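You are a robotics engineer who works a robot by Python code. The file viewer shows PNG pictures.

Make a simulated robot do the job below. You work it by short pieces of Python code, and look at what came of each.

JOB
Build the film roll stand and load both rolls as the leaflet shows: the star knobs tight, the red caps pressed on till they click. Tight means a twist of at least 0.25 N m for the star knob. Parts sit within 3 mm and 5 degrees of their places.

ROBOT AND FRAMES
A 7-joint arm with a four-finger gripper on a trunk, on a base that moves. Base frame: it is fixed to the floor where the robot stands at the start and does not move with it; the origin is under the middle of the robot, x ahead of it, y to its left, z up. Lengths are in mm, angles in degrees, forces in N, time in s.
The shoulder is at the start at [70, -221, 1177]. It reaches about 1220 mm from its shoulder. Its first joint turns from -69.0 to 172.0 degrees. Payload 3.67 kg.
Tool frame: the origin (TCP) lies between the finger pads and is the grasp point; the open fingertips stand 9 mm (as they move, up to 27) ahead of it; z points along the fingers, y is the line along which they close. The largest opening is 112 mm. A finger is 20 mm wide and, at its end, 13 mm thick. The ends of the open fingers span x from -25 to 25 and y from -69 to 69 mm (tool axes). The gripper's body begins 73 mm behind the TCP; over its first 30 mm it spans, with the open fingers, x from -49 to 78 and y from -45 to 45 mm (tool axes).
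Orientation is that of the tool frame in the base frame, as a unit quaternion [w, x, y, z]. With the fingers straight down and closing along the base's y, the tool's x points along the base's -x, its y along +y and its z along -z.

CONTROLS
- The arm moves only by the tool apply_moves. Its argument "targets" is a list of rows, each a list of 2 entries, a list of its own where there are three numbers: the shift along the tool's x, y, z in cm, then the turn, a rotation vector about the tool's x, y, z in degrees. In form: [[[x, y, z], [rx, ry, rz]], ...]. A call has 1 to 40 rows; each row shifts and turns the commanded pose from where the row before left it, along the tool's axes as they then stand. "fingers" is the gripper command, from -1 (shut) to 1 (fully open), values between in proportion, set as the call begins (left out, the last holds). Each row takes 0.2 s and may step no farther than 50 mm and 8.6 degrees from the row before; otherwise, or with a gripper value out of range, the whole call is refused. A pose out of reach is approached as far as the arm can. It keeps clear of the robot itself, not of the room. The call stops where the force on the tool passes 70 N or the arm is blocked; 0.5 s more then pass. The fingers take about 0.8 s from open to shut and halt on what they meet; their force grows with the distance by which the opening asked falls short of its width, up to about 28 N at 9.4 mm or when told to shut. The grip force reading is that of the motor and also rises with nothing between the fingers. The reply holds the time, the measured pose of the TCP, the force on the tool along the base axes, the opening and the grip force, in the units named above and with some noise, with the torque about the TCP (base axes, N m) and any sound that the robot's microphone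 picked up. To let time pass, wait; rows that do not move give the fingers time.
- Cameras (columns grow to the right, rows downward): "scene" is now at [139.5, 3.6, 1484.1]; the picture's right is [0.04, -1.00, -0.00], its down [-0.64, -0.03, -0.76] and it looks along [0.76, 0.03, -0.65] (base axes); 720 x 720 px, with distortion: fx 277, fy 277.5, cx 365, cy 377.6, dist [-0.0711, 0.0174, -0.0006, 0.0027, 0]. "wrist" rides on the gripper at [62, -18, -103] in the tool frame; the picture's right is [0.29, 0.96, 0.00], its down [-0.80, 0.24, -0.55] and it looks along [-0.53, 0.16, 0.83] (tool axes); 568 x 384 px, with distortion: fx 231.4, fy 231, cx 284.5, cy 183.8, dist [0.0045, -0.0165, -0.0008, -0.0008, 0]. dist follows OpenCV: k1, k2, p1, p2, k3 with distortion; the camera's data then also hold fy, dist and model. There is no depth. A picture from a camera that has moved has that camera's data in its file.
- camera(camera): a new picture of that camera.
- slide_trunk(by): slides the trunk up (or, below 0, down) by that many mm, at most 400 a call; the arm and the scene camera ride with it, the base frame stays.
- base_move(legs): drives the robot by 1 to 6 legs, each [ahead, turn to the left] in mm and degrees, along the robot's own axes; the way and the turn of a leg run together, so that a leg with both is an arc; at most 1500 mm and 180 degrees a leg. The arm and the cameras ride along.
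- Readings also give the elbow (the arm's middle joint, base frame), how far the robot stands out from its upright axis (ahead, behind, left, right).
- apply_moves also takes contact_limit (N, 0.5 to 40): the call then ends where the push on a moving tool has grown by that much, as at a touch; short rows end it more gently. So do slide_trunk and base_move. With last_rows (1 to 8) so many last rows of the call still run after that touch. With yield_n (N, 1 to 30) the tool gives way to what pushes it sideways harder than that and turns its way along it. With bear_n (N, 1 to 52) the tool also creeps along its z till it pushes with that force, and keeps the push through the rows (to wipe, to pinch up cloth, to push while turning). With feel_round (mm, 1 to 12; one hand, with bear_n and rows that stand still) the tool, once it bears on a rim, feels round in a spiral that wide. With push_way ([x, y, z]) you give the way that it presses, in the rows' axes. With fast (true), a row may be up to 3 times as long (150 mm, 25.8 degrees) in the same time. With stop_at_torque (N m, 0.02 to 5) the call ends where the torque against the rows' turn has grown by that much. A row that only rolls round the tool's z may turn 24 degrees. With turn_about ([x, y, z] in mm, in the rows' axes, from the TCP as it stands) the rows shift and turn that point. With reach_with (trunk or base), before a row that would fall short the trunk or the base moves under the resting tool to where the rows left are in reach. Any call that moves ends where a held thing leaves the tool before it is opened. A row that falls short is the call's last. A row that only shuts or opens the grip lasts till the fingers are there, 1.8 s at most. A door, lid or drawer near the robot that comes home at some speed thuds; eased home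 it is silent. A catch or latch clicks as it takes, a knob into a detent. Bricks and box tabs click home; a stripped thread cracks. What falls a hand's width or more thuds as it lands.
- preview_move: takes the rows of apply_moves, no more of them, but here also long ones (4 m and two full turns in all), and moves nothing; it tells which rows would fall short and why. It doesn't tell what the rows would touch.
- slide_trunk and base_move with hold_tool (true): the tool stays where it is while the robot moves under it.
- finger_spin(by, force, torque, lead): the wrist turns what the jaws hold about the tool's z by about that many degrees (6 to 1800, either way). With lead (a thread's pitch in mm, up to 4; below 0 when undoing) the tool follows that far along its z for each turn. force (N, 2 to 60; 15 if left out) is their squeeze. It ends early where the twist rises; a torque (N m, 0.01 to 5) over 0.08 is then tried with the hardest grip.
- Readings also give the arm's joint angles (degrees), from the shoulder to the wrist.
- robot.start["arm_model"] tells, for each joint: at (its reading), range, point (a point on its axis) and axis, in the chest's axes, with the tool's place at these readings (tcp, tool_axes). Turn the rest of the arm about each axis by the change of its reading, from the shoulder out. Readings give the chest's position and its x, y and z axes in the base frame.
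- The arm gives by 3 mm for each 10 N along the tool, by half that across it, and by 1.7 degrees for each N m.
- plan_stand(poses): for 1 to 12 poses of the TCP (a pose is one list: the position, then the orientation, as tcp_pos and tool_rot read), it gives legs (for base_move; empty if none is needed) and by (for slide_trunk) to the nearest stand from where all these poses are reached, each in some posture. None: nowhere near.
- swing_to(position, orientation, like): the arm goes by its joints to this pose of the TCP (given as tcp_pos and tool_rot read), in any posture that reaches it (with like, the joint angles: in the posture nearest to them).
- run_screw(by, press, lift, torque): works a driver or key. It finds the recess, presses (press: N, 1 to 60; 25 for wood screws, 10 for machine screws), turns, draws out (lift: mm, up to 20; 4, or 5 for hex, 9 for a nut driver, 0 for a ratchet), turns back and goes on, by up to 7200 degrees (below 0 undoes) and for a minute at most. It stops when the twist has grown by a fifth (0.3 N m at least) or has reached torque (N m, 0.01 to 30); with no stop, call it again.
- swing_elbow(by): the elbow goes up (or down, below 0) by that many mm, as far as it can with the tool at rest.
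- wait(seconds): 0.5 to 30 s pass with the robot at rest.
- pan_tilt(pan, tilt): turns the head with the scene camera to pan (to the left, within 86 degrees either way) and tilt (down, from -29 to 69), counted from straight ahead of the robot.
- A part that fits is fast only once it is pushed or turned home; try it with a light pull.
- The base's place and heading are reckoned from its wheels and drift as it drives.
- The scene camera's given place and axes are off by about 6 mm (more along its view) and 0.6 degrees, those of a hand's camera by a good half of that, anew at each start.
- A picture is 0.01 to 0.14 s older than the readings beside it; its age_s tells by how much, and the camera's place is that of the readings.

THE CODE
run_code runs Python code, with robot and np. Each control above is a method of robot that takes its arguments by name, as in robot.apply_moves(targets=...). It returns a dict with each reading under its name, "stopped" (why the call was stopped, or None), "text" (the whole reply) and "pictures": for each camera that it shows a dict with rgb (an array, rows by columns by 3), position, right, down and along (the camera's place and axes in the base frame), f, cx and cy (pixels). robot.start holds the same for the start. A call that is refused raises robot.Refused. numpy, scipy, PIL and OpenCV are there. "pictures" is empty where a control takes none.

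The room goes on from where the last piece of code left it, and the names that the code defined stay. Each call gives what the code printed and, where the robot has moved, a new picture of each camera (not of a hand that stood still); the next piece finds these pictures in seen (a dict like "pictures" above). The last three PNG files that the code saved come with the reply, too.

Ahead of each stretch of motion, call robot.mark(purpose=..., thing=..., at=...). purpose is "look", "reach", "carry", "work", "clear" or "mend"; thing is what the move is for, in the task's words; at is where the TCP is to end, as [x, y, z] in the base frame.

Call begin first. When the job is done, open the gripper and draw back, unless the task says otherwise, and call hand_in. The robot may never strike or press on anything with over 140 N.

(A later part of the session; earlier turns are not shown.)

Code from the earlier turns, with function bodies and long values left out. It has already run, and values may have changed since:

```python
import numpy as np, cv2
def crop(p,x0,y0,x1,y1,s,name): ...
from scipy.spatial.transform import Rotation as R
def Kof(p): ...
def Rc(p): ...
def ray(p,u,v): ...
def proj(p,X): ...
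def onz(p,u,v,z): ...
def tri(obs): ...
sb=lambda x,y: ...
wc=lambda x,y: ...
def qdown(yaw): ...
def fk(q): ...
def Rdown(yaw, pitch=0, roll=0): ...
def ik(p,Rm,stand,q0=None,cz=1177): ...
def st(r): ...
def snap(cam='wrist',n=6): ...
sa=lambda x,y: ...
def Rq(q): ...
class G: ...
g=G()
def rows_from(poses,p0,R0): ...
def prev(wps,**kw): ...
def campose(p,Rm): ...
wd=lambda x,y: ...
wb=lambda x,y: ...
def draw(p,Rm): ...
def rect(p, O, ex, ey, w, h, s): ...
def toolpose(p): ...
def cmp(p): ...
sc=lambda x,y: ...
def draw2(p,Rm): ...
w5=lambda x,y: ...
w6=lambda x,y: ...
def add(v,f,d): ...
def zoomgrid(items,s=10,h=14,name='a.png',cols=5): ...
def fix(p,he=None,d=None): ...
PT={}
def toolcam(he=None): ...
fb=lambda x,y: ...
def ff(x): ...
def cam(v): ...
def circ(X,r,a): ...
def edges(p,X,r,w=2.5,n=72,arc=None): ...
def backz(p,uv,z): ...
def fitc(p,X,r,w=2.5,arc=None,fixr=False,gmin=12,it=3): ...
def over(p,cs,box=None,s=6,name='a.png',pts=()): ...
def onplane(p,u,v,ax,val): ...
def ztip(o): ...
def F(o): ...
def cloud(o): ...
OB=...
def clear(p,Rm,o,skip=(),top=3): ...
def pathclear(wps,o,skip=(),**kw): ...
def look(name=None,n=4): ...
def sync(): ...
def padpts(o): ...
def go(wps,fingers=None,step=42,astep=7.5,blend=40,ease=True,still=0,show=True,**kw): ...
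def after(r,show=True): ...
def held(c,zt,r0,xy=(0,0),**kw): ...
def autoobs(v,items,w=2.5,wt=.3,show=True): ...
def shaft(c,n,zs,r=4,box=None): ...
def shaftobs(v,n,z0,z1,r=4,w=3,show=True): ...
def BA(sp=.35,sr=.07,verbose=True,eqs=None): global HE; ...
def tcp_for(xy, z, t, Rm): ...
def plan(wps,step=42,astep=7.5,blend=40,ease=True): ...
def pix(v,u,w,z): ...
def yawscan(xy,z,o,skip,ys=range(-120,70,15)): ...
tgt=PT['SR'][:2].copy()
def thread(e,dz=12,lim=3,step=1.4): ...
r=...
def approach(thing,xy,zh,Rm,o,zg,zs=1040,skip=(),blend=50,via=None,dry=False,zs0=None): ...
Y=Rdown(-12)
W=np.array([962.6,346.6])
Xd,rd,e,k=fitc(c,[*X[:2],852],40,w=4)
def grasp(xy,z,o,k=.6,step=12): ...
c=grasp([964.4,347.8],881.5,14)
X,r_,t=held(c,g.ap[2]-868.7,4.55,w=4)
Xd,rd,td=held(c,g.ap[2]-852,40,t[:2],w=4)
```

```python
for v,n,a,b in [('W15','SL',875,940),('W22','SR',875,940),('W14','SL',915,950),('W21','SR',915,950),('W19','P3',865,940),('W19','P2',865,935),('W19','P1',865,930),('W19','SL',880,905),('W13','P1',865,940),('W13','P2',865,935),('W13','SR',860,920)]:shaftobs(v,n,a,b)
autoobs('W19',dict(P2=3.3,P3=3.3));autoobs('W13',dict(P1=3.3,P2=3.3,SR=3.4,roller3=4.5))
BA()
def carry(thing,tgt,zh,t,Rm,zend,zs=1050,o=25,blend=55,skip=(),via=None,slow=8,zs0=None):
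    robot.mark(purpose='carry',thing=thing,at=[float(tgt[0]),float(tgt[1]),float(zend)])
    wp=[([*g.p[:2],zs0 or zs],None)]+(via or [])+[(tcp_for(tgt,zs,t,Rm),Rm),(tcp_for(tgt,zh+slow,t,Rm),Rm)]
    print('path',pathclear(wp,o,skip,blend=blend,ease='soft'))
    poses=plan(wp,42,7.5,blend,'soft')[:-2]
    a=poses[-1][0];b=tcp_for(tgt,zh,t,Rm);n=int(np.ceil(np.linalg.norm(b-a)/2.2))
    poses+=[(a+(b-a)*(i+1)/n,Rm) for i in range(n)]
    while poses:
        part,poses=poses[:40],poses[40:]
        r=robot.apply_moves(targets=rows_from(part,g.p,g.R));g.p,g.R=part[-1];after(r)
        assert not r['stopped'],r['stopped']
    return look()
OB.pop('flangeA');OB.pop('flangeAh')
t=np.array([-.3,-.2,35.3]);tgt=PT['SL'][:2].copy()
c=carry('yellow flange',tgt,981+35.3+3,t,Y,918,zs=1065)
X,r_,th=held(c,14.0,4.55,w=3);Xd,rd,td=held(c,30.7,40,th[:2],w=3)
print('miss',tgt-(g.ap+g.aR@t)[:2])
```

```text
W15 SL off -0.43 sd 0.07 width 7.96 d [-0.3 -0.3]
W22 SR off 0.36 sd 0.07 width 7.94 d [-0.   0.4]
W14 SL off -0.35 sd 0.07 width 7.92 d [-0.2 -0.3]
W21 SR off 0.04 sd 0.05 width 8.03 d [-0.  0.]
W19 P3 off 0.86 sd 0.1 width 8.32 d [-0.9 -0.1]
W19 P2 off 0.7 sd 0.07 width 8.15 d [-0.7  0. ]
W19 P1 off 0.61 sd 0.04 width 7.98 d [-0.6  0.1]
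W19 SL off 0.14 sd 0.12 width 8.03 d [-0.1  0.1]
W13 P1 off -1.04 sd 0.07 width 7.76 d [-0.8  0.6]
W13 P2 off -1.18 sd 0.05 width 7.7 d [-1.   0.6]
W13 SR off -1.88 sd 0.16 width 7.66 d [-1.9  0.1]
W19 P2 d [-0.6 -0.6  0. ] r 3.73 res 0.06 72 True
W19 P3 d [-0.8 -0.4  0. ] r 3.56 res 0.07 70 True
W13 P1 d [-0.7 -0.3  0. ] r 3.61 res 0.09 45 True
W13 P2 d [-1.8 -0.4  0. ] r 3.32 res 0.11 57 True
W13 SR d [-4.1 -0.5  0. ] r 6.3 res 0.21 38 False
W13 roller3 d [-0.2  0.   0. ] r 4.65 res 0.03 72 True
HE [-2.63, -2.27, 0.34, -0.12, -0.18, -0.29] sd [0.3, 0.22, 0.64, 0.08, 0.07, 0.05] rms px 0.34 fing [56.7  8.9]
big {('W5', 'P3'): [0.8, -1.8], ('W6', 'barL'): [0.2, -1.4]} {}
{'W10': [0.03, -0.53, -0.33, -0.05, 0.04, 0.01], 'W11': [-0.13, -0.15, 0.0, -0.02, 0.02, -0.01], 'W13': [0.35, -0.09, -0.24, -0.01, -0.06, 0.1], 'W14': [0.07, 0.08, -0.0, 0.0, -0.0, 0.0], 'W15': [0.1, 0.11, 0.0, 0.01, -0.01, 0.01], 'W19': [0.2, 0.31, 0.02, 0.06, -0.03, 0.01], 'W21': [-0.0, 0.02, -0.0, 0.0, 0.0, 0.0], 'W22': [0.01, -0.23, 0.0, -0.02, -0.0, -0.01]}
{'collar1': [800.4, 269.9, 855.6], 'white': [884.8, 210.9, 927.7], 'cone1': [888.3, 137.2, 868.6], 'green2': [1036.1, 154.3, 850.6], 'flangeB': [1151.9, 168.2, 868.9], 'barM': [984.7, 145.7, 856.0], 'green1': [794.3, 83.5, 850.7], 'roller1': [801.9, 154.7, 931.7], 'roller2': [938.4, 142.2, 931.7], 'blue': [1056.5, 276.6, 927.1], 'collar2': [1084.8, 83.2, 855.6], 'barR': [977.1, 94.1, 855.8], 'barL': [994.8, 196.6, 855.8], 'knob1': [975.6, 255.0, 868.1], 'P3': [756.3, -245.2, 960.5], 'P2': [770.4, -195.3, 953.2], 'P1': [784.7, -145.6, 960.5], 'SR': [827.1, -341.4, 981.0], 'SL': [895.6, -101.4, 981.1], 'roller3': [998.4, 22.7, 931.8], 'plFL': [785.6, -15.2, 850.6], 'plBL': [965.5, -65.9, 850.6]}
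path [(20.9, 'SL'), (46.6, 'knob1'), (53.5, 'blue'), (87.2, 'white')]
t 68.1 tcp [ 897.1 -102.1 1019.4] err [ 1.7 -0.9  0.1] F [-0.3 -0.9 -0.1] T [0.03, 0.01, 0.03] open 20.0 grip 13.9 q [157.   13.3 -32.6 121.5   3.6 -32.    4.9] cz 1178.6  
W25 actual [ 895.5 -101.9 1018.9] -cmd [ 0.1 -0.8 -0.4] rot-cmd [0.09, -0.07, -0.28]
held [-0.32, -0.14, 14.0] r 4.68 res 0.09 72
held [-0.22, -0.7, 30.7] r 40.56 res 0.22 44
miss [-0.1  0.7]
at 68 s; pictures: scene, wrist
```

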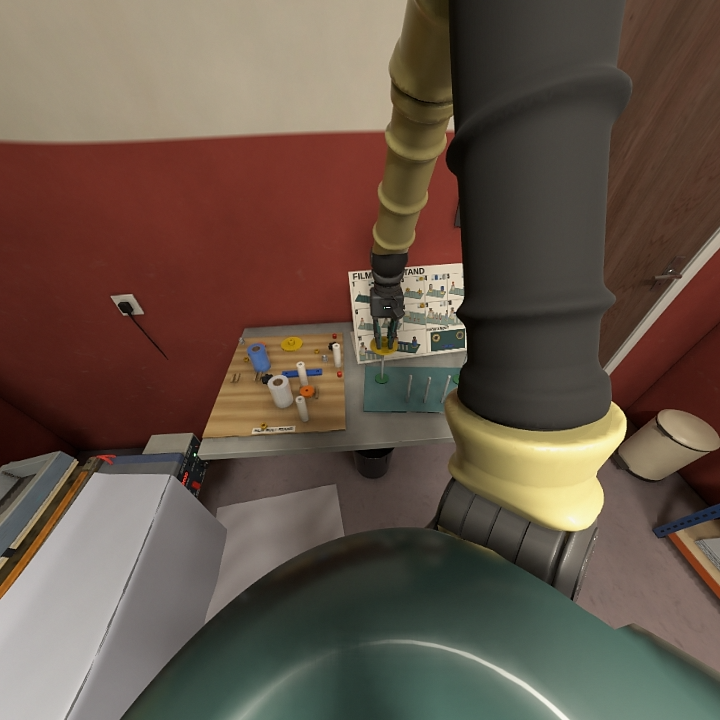

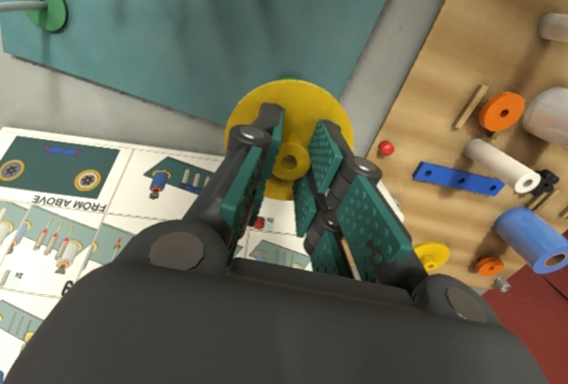

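```python
r=thread([-.1,.5],14)
c=look();print('miss',tgt-(g.ap+g.aR@t)[:2])
if not r['stopped']:
    r=go([(np.r_[g.p[:2],915],Y)],step=5,contact_limit=6)
    c=look()
    if not r['stopped']:
        robot.mark(purpose='clear',thing='yellow flange',at=[*tgt,1030])
        r=go([],still=1,fingers=F(38))
        c=look()
over(c,[([*tgt,858],40),([*tgt,874.7],12)],box=(200,60,380,260),s=5);
```

```text
t 70.8 tcp [ 896.1 -100.4 1005.8] err [0.8 0.3 0.5] F [-1.1 -0.2 -0.5] T [-0.02, 0.01, 0.01] open 20.0 grip 14.3 q [155.7  14.  -32.1 121.6   3.7 -30.5   5. ] cz 1178.6  
W26 actual [ 896.  -101.  1005.1] -cmd [ 0.7 -0.4 -0.2] rot-cmd [0.03, -0.18, -0.34]
miss [-0.7 -0.1]
t 75.1 tcp [ 897.2 -101.3  912.8] err [ 1.9 -0.6 -2.2] F [ 0.5 -1.1 -0.5] T [-0.02, -0.05, -0.01] open 20.0 grip 14.1 q [147.4  18.9 -29.3 121.7   4.2 -21.    4.6] cz 1178.6  
W27 actual [ 896.  -101.8  913.8] -cmd [ 0.7 -1.2 -1.2] rot-cmd [0.0, -0.24, -0.28]
t 75.8 tcp [ 896.9 -101.6  912.9] err [ 1.6 -0.9 -2.1] F [-0.2  0.   0.3] T [0.02, 0.03, 0.03] open 38.6 grip 0.0 q [147.4  18.9 -29.3 121.7   4.2 -21.    4.6] cz 1178.6 ['mean force: [0.48, -0.38, -0.22]'] 
W28 actual [ 895.5 -102.1  913.8] -cmd [ 0.2 -1.5 -1.2] rot-cmd [0.03, -0.2, -0.27]
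at 76 s; pictures: scene, wrist, a.png
```

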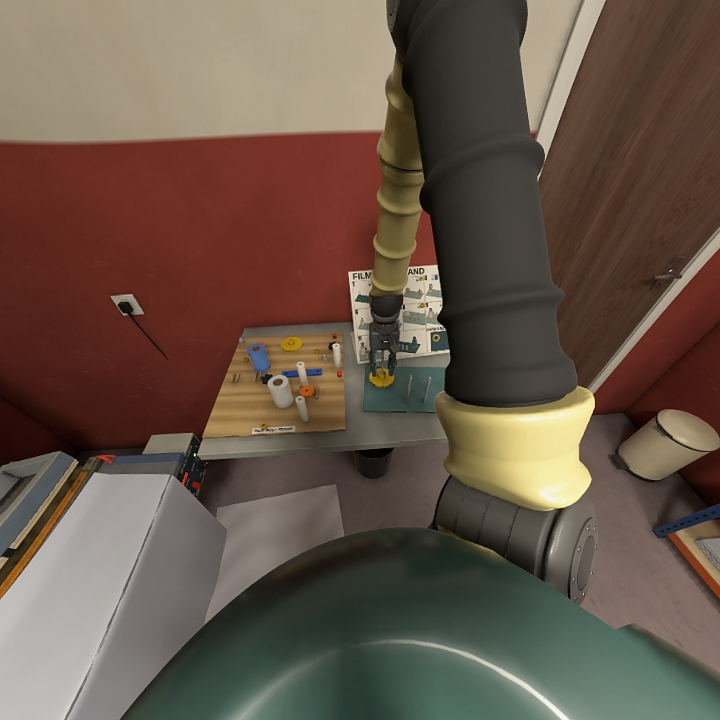

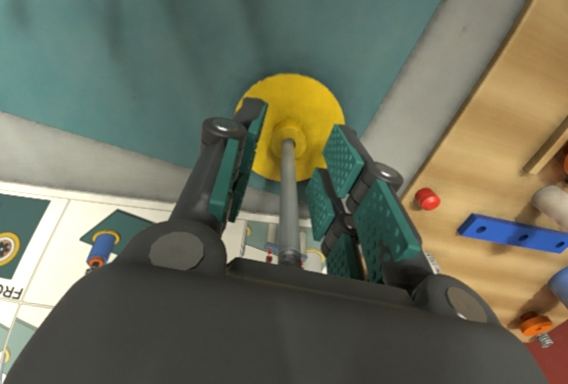

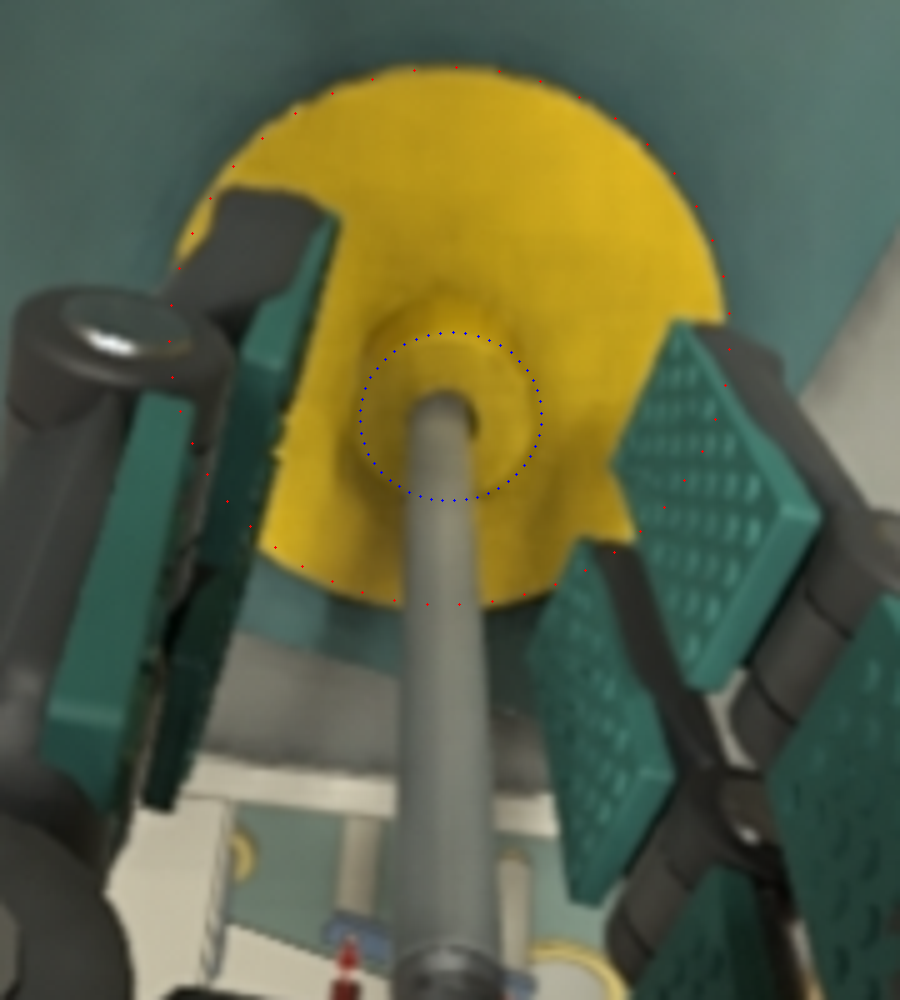

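```python
shaftobs('W28','SL',895,945)
W=np.array([1153.5,168.2])
c=approach('yellow flange',W,905,Y,38,882,skip=['flangeB','flangeBh'])
X,r_,e,k=fitc(c,[*W,868.7],4.5,w=5);print(X,r_,e,k,'in tool',g.aR.T@(X-g.ap))
Xd,rd,e,k=fitc(c,[*X[:2],852],40,w=4);print(Xd,rd,e,k)
over(c,[(X,r_),(X,12),(Xd,rd)],box=(200,70,380,220),s=5);
```

```text
W28 SL off -1.33 sd 0.09 width 7.97 d [ 0.2 -1.3]
path [(13.2, 'SL'), (56.8, 'leaflet'), (60.0, 'cone2'), (61.9, 'P1')] at grasp [(43.6, 'blue'), (59.5, 'cone2'), (61.9, 'collar2')]
t 79.8 tcp [1154.9  167.8  905.5] err [ 1.4 -0.4  0.5] F [0.  0.  0.4] T [0.01, -0.03, 0.02] open 38.6 grip 0.0 q [121.7   7.4 -15.   73.9  12.3 -48.6  20.4] cz 1178.6  
W29 actual [1155.7  166.3  904.7] -cmd [ 2.2 -1.9 -0.3] rot-cmd [0.27, 0.11, -0.25]
[1154.6  168.5  868.7] 4.588205191615252 0.08163663071229221 72 in tool [ 1.4  1.7 36. ]
[1154.8  168.4  852. ] 40.31247045814814 0.1323571690548846 54
at 80 s; pictures: scene, wrist, a.png
```

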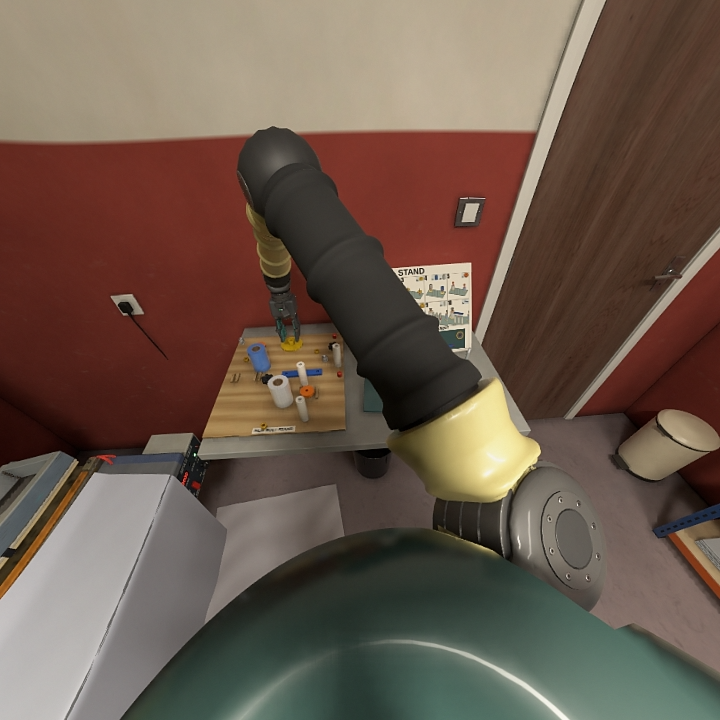

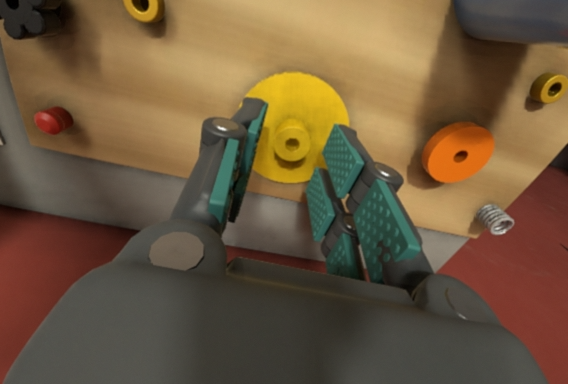

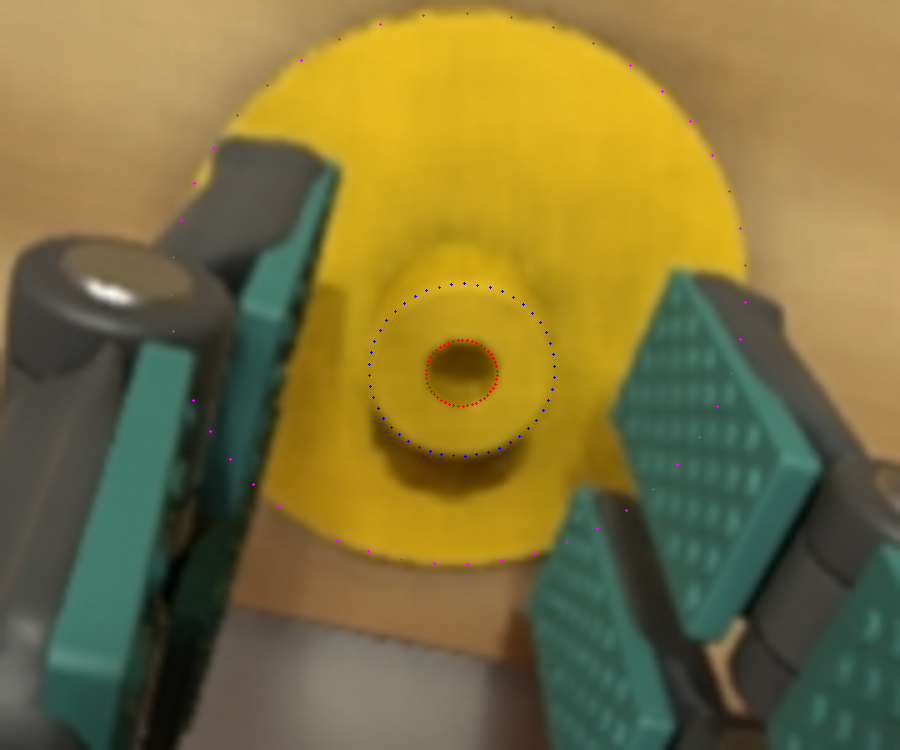

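```python
c=grasp([1154.6,168.5],881.8,14)
zt=g.ap[2]
X,r_,th=held(c,zt-869.2,4.55,w=4);Xd,rd,td=held(c,zt-852.5,40,th[:2],w=4)
OB.pop('flangeB');OB.pop('flangeBh')
t=np.array([th[0],th[1],zt-848]);tgt=PT['SR'][:2].copy()
c=carry('yellow flange',tgt,981+t[2]+3,t,Y,915,zs=1065,via=[([970,-30,1065],Y)],blend=70)
X,r_,th=held(c,zt-869.2,4.55,w=3);Xd,rd,td=held(c,zt-852.5,40,th[:2],w=3)
print('miss',tgt-(g.ap+g.aR@t)[:2])
for n,a,b in [('P3',865,940),('P2',865,935),('P1',865,930)]:shaftobs(g.v,n,a,b)
```

```text
t 82.0 tcp [1154.4  169.9  881.5] err [ 1.1  0.3 -0.5] F [-0.1  0.7  1.7] T [-0.05, 0.02, 0.01] open 20.8 grip 16.0 q [119.9   7.5 -14.6  73.6  12.5 -47.1  20.5] cz 1178.6 ['mean force: [-0.09, -0.12, 1.57]'] 
W30 actual [1155.4  168.9  882.3] -cmd [ 2.1 -0.8  0.3] rot-cmd [0.04, 0.1, -0.18]
held [0.06, -0.07, 13.09] r 4.63 res 0.1 63
held [-0.19, -0.2, 29.79] r 40.4 res 0.11 47
path [(20.2, 'SR'), (56.9, 'SL'), (62.1, 'blue'), (65.2, 'cone2')]
t 88.0 tcp [ 826.6 -340.5 1018.6] err [-0.6  0.8  0.3] F [ 0.2  0.4 -0.9] T [0.01, 0.02, -0.01] open 20.8 grip 15.8 q [159.4  19.5 -60.1 120.7  15.7 -33.7 -32.1] cz 1178.4  
W31 actual [ 826.5 -341.3 1016.4] -cmd [-0.7  0.  -1.9] rot-cmd [0.17, 0.16, -0.17]
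held [-0.08, 0.05, 13.09] r 4.55 res 0.07 72
held [0.09, -0.36, 29.79] r 40.58 res 0.22 48
miss [ 0.8 -0.1]
W31 P3 off 0.61 sd 0.15 width 8.26 d [-0.6 -0. ]
W31 P2 off 0.59 sd 0.11 width 8.06 d [-0.6  0. ]
W31 P1 off 0.7 sd 0.07 width 7.96 d [-0.7  0.1]
at 88 s; pictures: scene, wrist
```

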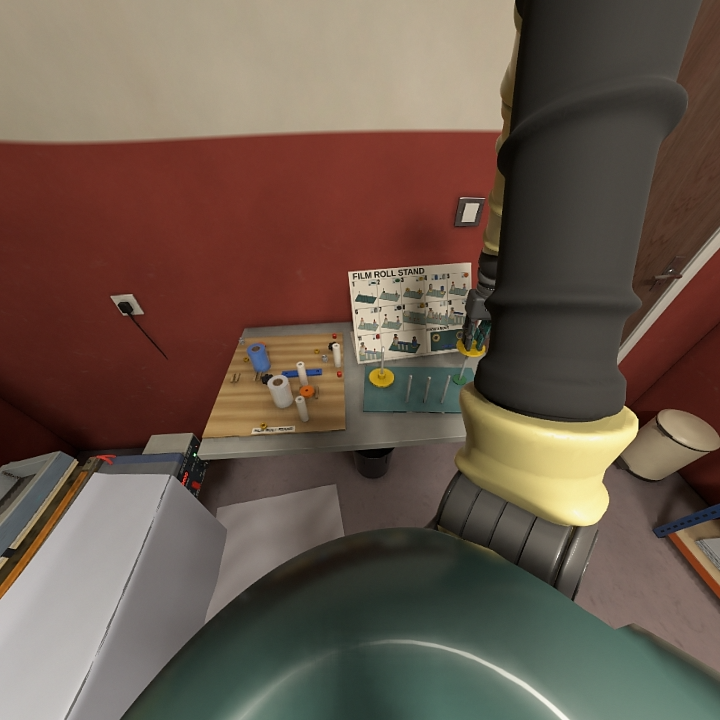

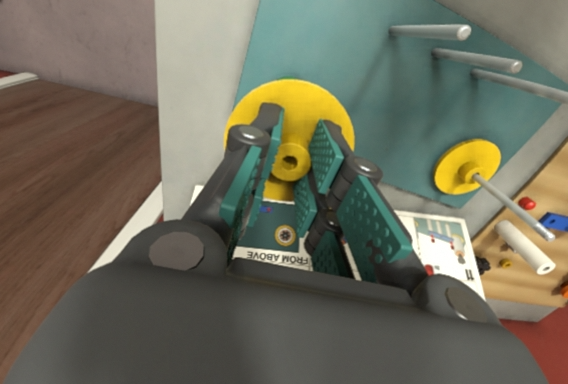

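```python
r=thread([.2,-.2],14)
c=look();print('miss',tgt-(g.ap+g.aR@t)[:2])
if not r['stopped']:
    r=go([(np.r_[g.p[:2]+[0,-.7],916],Y)],step=5,contact_limit=6)
    c=look()
    if not r['stopped']:
        robot.mark(purpose='clear',thing='yellow flange',at=[*tgt,1030])
        r=go([],still=1,fingers=F(70))
        c=look()
over(c,[([*tgt,858],40),([*tgt,874.7],12)],box=(200,60,380,260),s=5);
```

```text
t 90.9 tcp [ 827.4 -340.1 1001.6] err [-0.   1.4 -2.7] F [ 0.3  0.5 -1. ] T [0.02, -0.02, -0.01] open 20.8 grip 16.0 q [158.7  20.9 -59.4 120.8  15.9 -32.  -32.1] cz 1178.4  
W32 actual [ 828.6 -342.  1001.8] -cmd [ 1.2 -0.5 -2.5] rot-cmd [0.17, 0.03, -0.28]
miss [-1.4  0.6]
t 95.1 tcp [ 827.3 -342.   915.1] err [-0.1  0.2 -0.9] F [2.  1.5 0. ] T [-0.01, 0.0, 0.03] open 20.8 grip 15.7 q [154.7  29.  -55.6 120.9  16.3 -22.6 -32.5] cz 1178.4  
W33 actual [ 825.6 -342.7  915.7] -cmd [-1.8 -0.5 -0.3] rot-cmd [0.27, 0.02, -0.24]
t 96.0 tcp [ 826.9 -342.   914.8] err [-0.5  0.2 -1.2] F [ 0.2 -0.2 -0.4] T [-0.03, -0.01, -0.01] open 69.9 grip 0.0 q [154.7  29.1 -55.6 120.9  16.3 -22.7 -32.5] cz 1178.4 ['mean force: [0.27, 0.3, -0.01]'] 
W34 actual [ 825.3 -342.7  915.4] -cmd [-2.2 -0.5 -0.6] rot-cmd [0.35, 0.05, -0.26]
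at 96 s; pictures: scene, wrist, a.png
```

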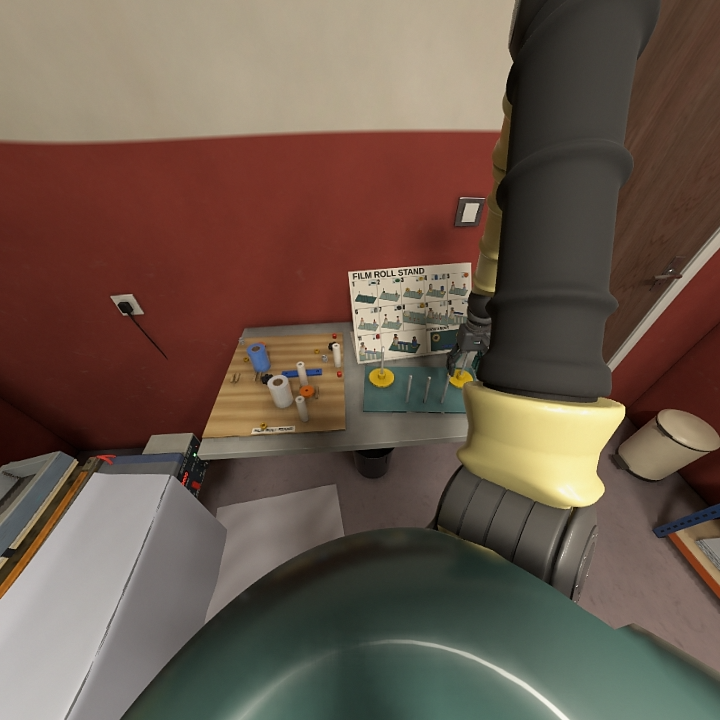

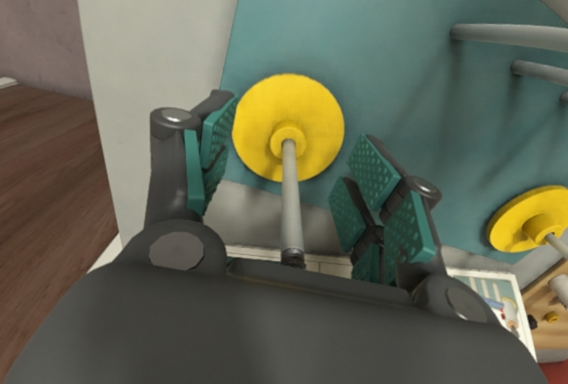

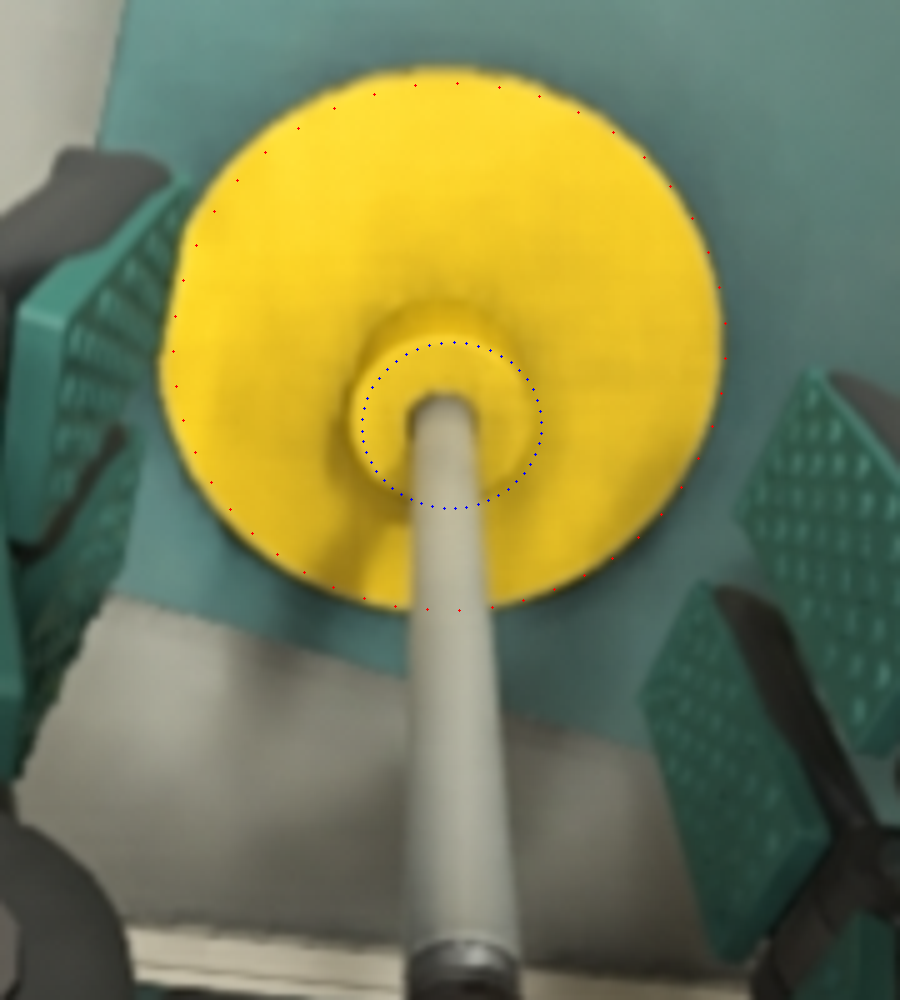

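```python
W=np.array([886,210.7]);yawscan(W,917,72,['white']);yawscan([1058.5,276.3],917,72,['blue'])
c=approach('white roll',W,965,Y,72,917,skip=['white'])
X,r_,e,k=fitc(c,[*W,927.7],29,w=5);print(X,r_,e,k,'in tool',g.aR.T@(X-g.ap))
Xd,rd,e,k=fitc(c,X,13,w=2);print(Xd,rd,e,k)
over(c,[(X,r_),(Xd,rd)],box=(200,70,380,220),s=5);
```

```text
[(-120, (16.4, 'roller2')), (-105, (20.4, 'roller2')), (-90, (28.7, 'roller1')), (-75, (27.4, 'roller1')), (-60, (31.6, 'roller1')), (-45, (26.9, 'cone1')), (-30, (25.5, 'cone1')), (-15, (25.5, 'cone1')), (0, (20.5, 'roller2')), (15, (16.4, 'roller2')), (30, (20.1, 'roller2')), (45, (20.1, 'roller2')), (60, (16.4, 'roller2'))]
[(-120, (31.8, 'knob1')), (-105, (28.6, 'knob1')), (-90, (30.1, 'knob1')), (-75, (31.7, 'knob1')), (-60, (29.9, 'knob1')), (-45, (28.6, 'knob1')), (-30, (32.2, 'knob1')), (-15, (39.6, 'collar3')), (0, (41.1, 'collar3')), (15, (46.6, 'collar3')), (30, (46.5, 'cone2')), (45, (37.2, 'cone2')), (60, (31.8, 'knob1'))]
path [(23.4, 'SR'), (31.5, 'roller2'), (36.5, 'SL'), (39.9, 'roller1')] at grasp [(25.6, 'cone1'), (29.5, 'roller2'), (35.4, 'roller1')]
t 100.7 tcp [887.5 213.  965. ] err [ 1.5  2.3 -0. ] F [0.1 0.5 0.7] T [0.02, 0.03, 0.03] open 72.1 grip 0.1 q [143.  -10.8 -12.7 114.   30.1 -34.4  13.3] cz 1178.5  
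W35 actual [888.5 213.4 964.7] -cmd [ 2.5  2.7 -0.3] rot-cmd [0.38, -0.01, -0.28]
[887.  212.2 927.7] 28.85156616379329 0.041656284136706745 71 in tool [ 1.1 -1.7 37. ]
[886.8 212.1 927.7] 12.679702184119526 0.06539666394825083 72
at 101 s; pictures: scene, wrist, a.png
```

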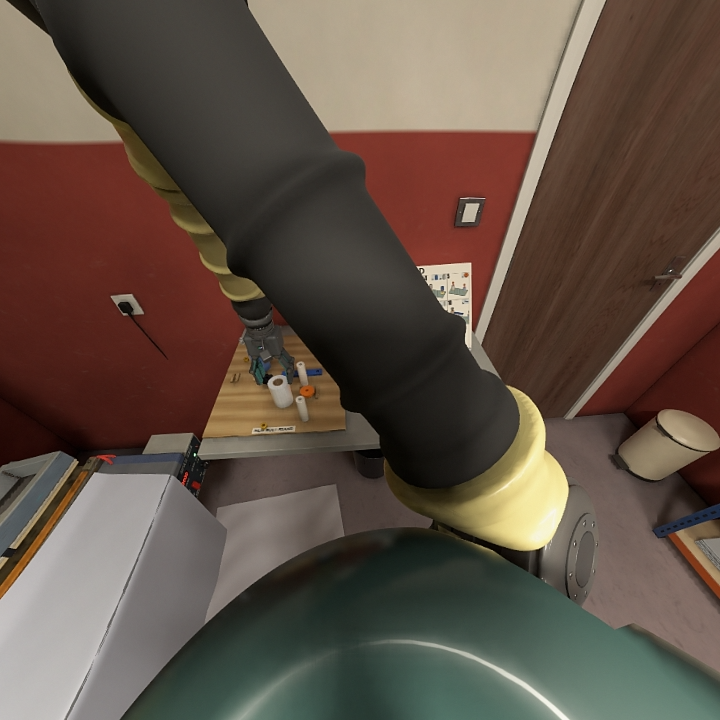

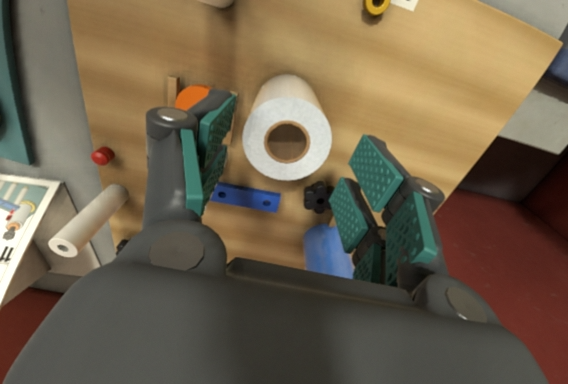

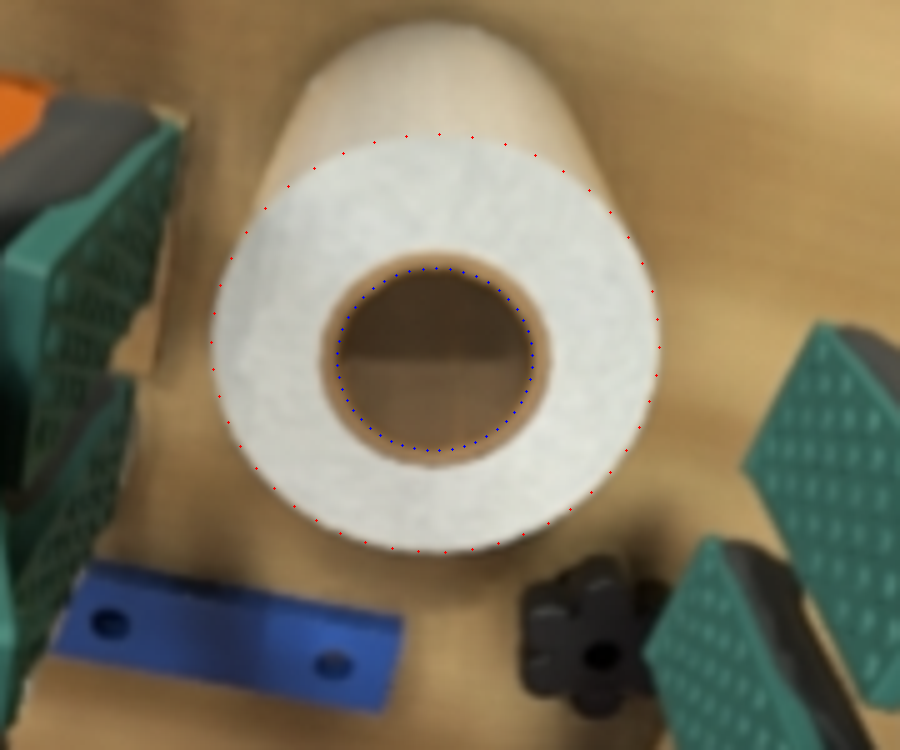

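```python
c=grasp([886.8,211.8],918,50,step=20)
zt=g.ap[2]
X,r_,th=held(c,zt-927.7,12.7,w=4);Xd,rd,td=held(c,zt-927.7,28.9,th[:2],w=3)
OB.pop('white')
t=np.array([th[0],th[1],zt-847.5]);tgt=PT['SL'][:2]+[0,-.4]
c=carry('white roll',tgt,874.7+t[2]+4,t,Y,928,zs=1105,o=55,blend=40,skip=['SL'])
X,r_,th=held(c,zt-927.7,12.7,w=3)
print('miss',tgt-(g.ap+g.aR@t)[:2])
Xp,rp,e,k=fitc(c,PT['SL'],3.3,w=4);print(Xp,rp,e,k,'post in tool',g.aR.T@(Xp-g.ap))
over(c,[(X,r_),(Xp,rp)],box=(220,110,360,260),s=6);
```

```text
t 102.8 tcp [888.  211.  917.9] err [ 2.7  0.8 -0.3] F [ 0.1  0.1 -0.3] T [0.02, -0.02, -0.01] open 55.6 grip 14.2 q [138.8  -9.  -11.5 114.   30.9 -29.5  12.5] cz 1178.5 ['mean force: [-0.35, 0.28, 0.06]'] 
W36 actual [886.6 210.7 917.2] -cmd [ 1.2  0.5 -1. ] rot-cmd [0.39, 0.04, -0.16]
held [-0.23, -0.51, -10.52] r 13.89 res 0.16 55
held [0.93, -0.04, -10.51] r 28.81 res 0.05 68
path [(32.4, 'roller2'), (42.1, 'roller1'), (47.9, 'cone1'), (72.2, 'P1')]
t 108.0 tcp [ 896.6 -100.1  947.4] err [ 1.1  1.2 -1. ] F [ 0.   0.7 -1.5] T [-0.05, -0.04, 0.03] open 55.6 grip 14.3 q [148.6  14.2 -32.2 121.7  14.3 -25.4  -4.6] cz 1178.4  
W37 actual [ 896.9 -101.2  946.7] -cmd [ 1.4  0.  -1.7] rot-cmd [0.35, 0.04, -0.24]
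held [1.07, -0.2, -10.52] r 12.73 res 0.05 65
miss [-1.3 -0.5]
[ 896.1 -102.   981.1] 3.9432613511003827 0.058737209182942784 59 post in tool [  0.6  -0.7 -34.4]
at 108 s; pictures: scene, wrist, a.png
```

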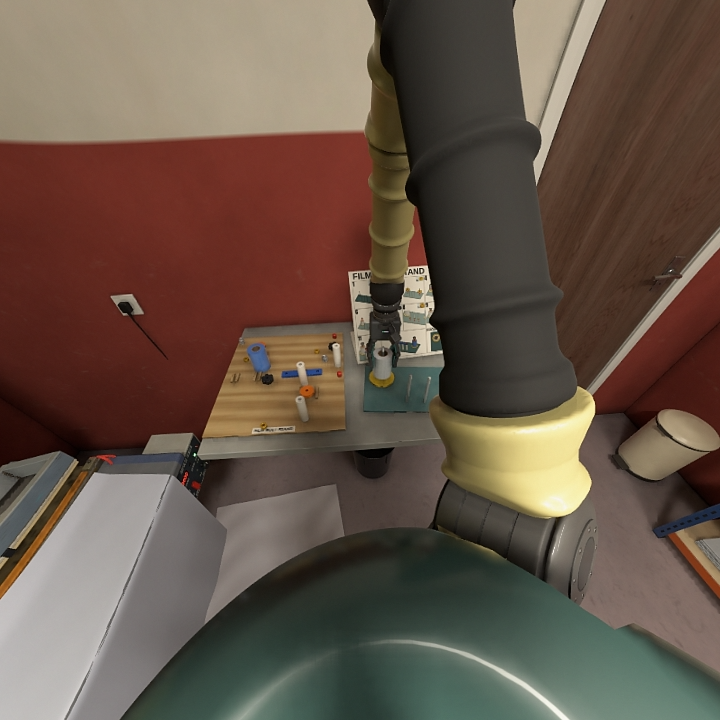

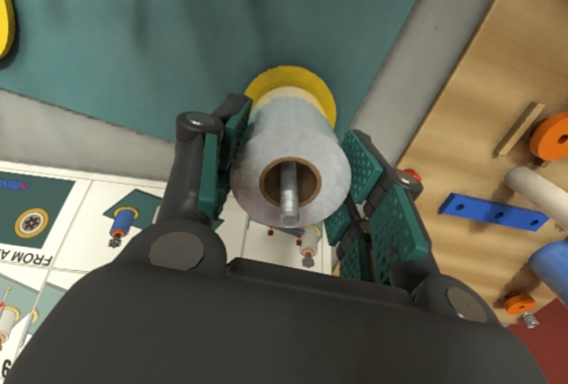

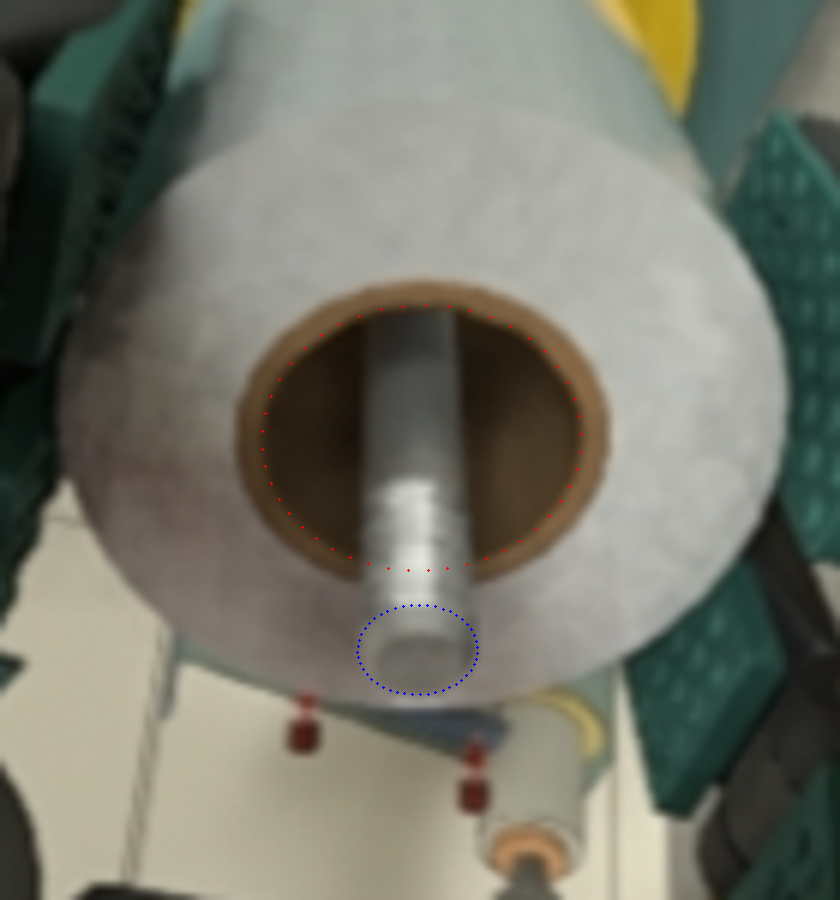

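```python
r=thread([.3,-.9],26,lim=4,step=1.8)
c=look();print('roll bottom z',g.ap[2]-t[2])
```

```text
t 110.9 tcp [ 896.9 -101.2  929.1] err [1.1 1.  0.3] F [ 0.9 -0.2 -1.3] T [-0.02, 0.0, -0.01] open 55.6 grip 14.2 q [147.2  15.5 -31.6 121.6  14.3 -23.6  -4.8] cz 1178.4 ["stopped in row 12: the force on the tool changed by as much as was asked; the commanded pose now lies on the row's line, as far along as the tool got"] 
W38 actual [ 896.  -101.9  928.8] -cmd [0.2 0.3 0. ] rot-cmd [0.33, 0.13, -0.28]
roll bottom z 859.0932901382172
at 111 s; pictures: scene, wrist
```

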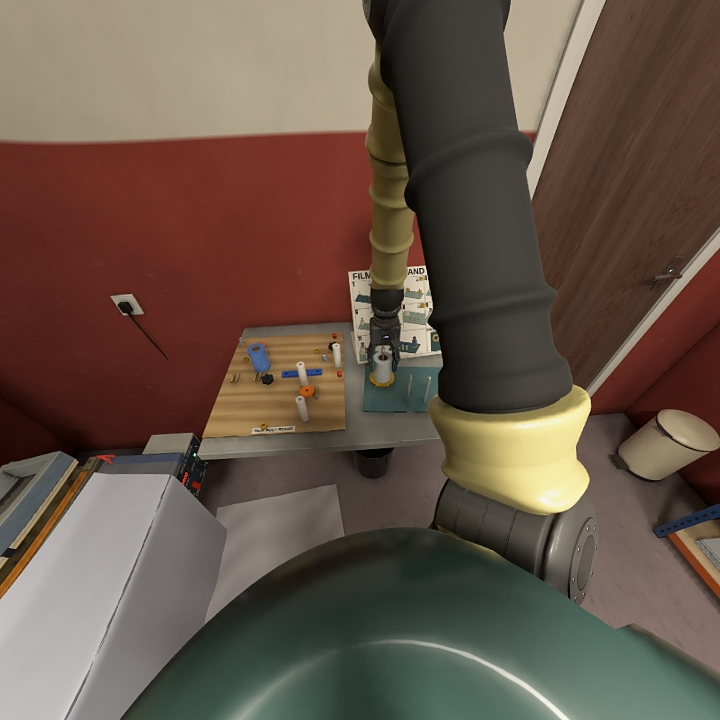

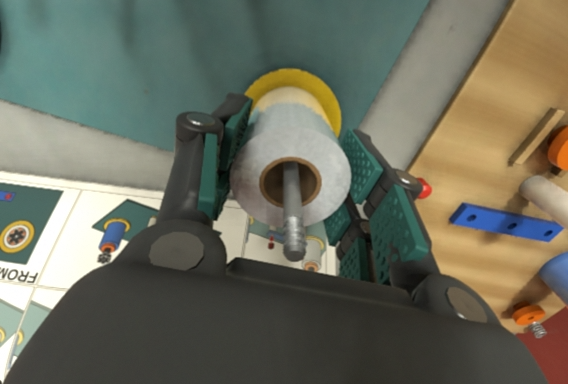

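```python
robot.mark(purpose='clear',thing='white roll',at=[*tgt,1040])
r=go([],still=1,fingers=F(72))
c=look();X,r_,e,k=fitc(c,[*tgt,938.5],12.7);print(X,r_,e,k)
OB['whiteS']=[*PT['SL'][:2],29,939]
W=np.array([1059,277])
c=approach('blue roll',W,965,Y,72,917,skip=['blue'])
X,r_,e,k=fitc(c,[*W,927.7],29,w=5);print(X,r_,e,k,'in tool',g.aR.T@(X-g.ap))
Xd,rd,e,k=fitc(c,X,12.7,w=2);print(Xd,rd,e,k)
over(c,[(X,r_),(Xd,rd)],box=(200,70,380,220),s=5);
```

```text
t 111.4 tcp [ 896.5 -102.2  928.4] err [ 0.7 -0.  -0.4] F [ 0.8  0.  -0.4] T [0.0, -0.02, 0.01] open 72.0 grip 0.0 q [147.2  15.5 -31.6 121.7  14.3 -23.5  -4.9] cz 1178.4 ['mean force: [0.08, -0.28, -0.23]'] 
W39 actual [ 896.9 -102.1  928.2] -cmd [ 1.1  0.1 -0.6] rot-cmd [0.35, 0.05, -0.31]
[ 896.6 -102.1  938.5] 12.772141800311458 0.04737781473959757 63
path [(6.6, 'whiteS'), (28.7, 'SL'), (70.7, 'P1'), (81.1, 'knob1')] at grasp [(39.4, 'collar3'), (42.2, 'knob1'), (49.8, 'bar11')]
t 115.3 tcp [1061.1  277.5  965.3] err [2.1 0.5 0.3] F [ 0.1  0.  -0.6] T [0.02, 0.05, 0.02] open 72.0 grip 0.1 q [129.   -7.  -16.7  84.1  23.6 -49.2  21.4] cz 1178.6  
W40 actual [1061.1  276.5  966.8] -cmd [ 2.1 -0.5  1.8] rot-cmd [0.37, 0.08, -0.21]
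[1058.3  276.3  927.7] 29.042543952508133 0.0484629129352907 72 in tool [ 2.6 -1.  39.1]
[1058.   276.2  927.7] 12.772122410659298 0.06324071918683583 72
at 115 s; pictures: scene, wrist, a.png
```

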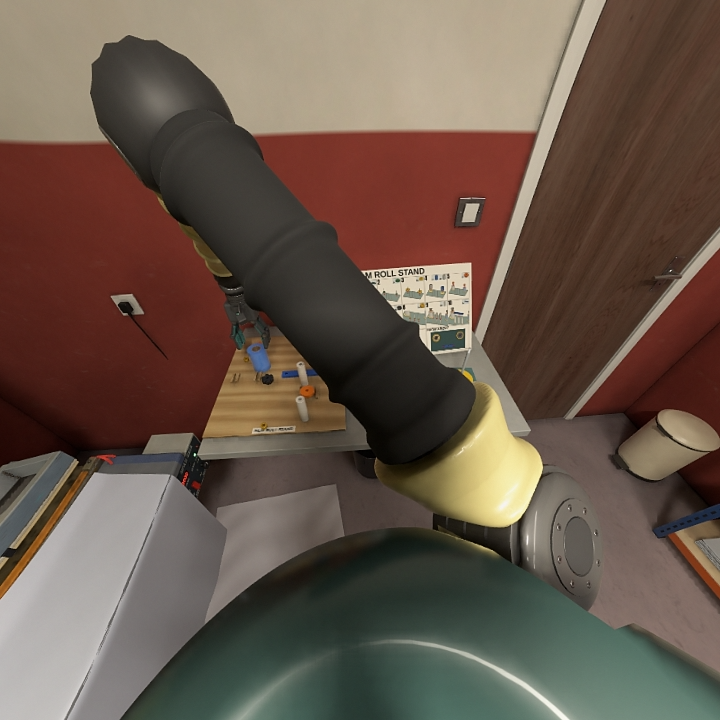

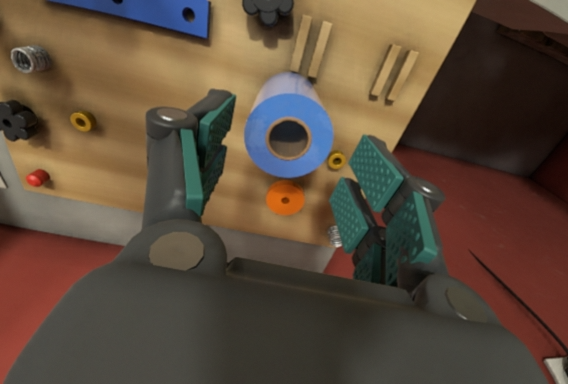

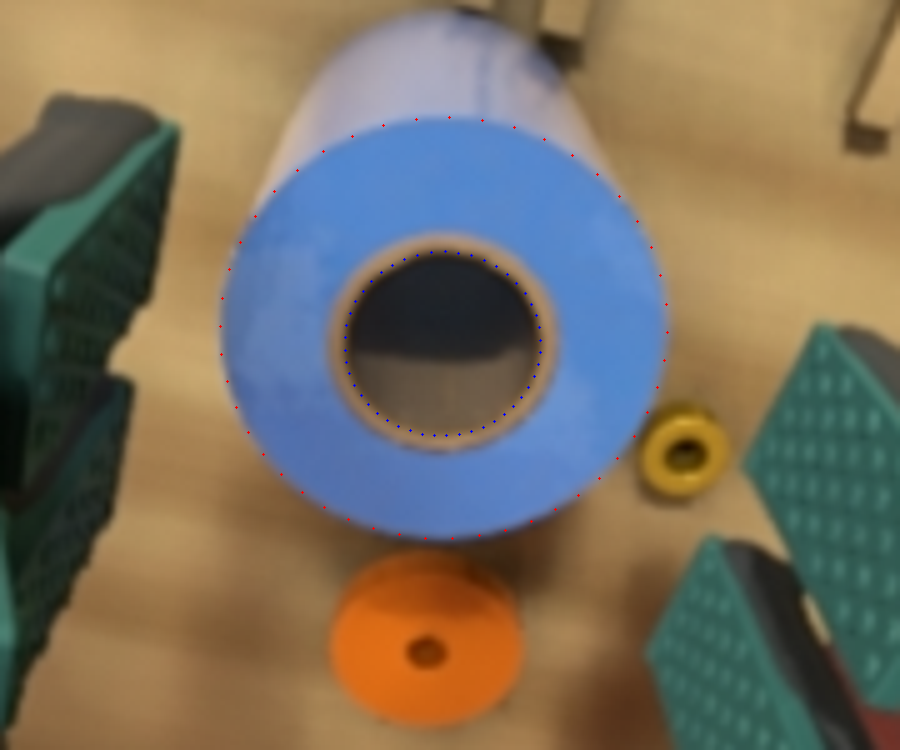

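```python
g.R=R.from_rotvec(np.radians([.25,0,-.15])).as_matrix()@g.R;g.p=g.p+[1,0,0]
def grasp(xy,z,o,Rm,k=.6,step=12):
    off=(g.ap-g.p)*k
    r=go([(np.r_[xy,z]-off,Rm)],step=step,ease='soft',show=False)
    if r['stopped']: print('STOP',r['stopped']);return
    r=go([],still=1,fingers=F(o));return look()
c=grasp([1058.2,276.3],918,50,Y,step=20)
zt=g.ap[2]
Xd,rd,th=held(c,zt-927.7,28.9,w=4)
OB.pop('blue')
t=np.array([th[0],th[1],zt-847.5]);tgt=PT['SR'][:2].copy()
c=carry('blue roll',tgt,874.7+t[2]+5,t,Y,928,zs=1105,o=55,blend=40,skip=['SR'])
X,r_,th=held(c,zt-927.7,12.7,w=3)
print('miss',tgt-(g.ap+g.aR@t)[:2])
Xp,rp,e,k=fitc(c,PT['SR'],3.3,w=4);print(Xp,rp,e,k,'post in tool',g.aR.T@(Xp-g.ap))
over(c,[(X,r_),(Xp,rp)],box=(220,110,360,260),s=6);
```

```text
t 117.5 tcp [1059.5  275.7  919. ] err [ 2.  -0.9  2.1] F [-0.1 -1.4 -0.6] T [0.01, -0.02, -0.01] open 56.5 grip 16.6 q [125.5  -7.  -16.5  84.1  24.5 -46.1  20.5] cz 1178.5 ['mean force: [-0.21, 0.31, 0.04]'] 
W41 actual [1059.3  276.5  917.9] -cmd [ 1.7 -0.   1. ] rot-cmd [-0.11, 0.34, 0.21]
held [1.31, -0.16, -9.79] r 28.65 res 0.06 67
path [(55.5, 'knob1'), (60.5, 'collar3'), (63.9, 'cone2'), (68.2, 'P3')]
t 124.4 tcp [ 828.4 -340.9  953.1] err [-0.1  0.6  3. ] F [ 0.   0.1 -2. ] T [-0.01, 0.0, -0.01] open 56.5 grip 16.7 q [153.   23.4 -58.1 120.9  24.3 -28.1 -39.9] cz 1176.7  
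W42 actual [ 830.1 -342.1  952.8] -cmd [ 1.6 -0.6  2.7] rot-cmd [-0.16, 0.3, 0.17]
held [1.39, -0.32, -9.79] r 12.68 res 0.06 67
miss [-1.2  0.8]
[ 828.2 -342.   981. ] 3.95619355382049 0.1288630152612762 53 post in tool [  2.   -0.4 -28.2]
at 124 s; pictures: scene, wrist, a.png
```

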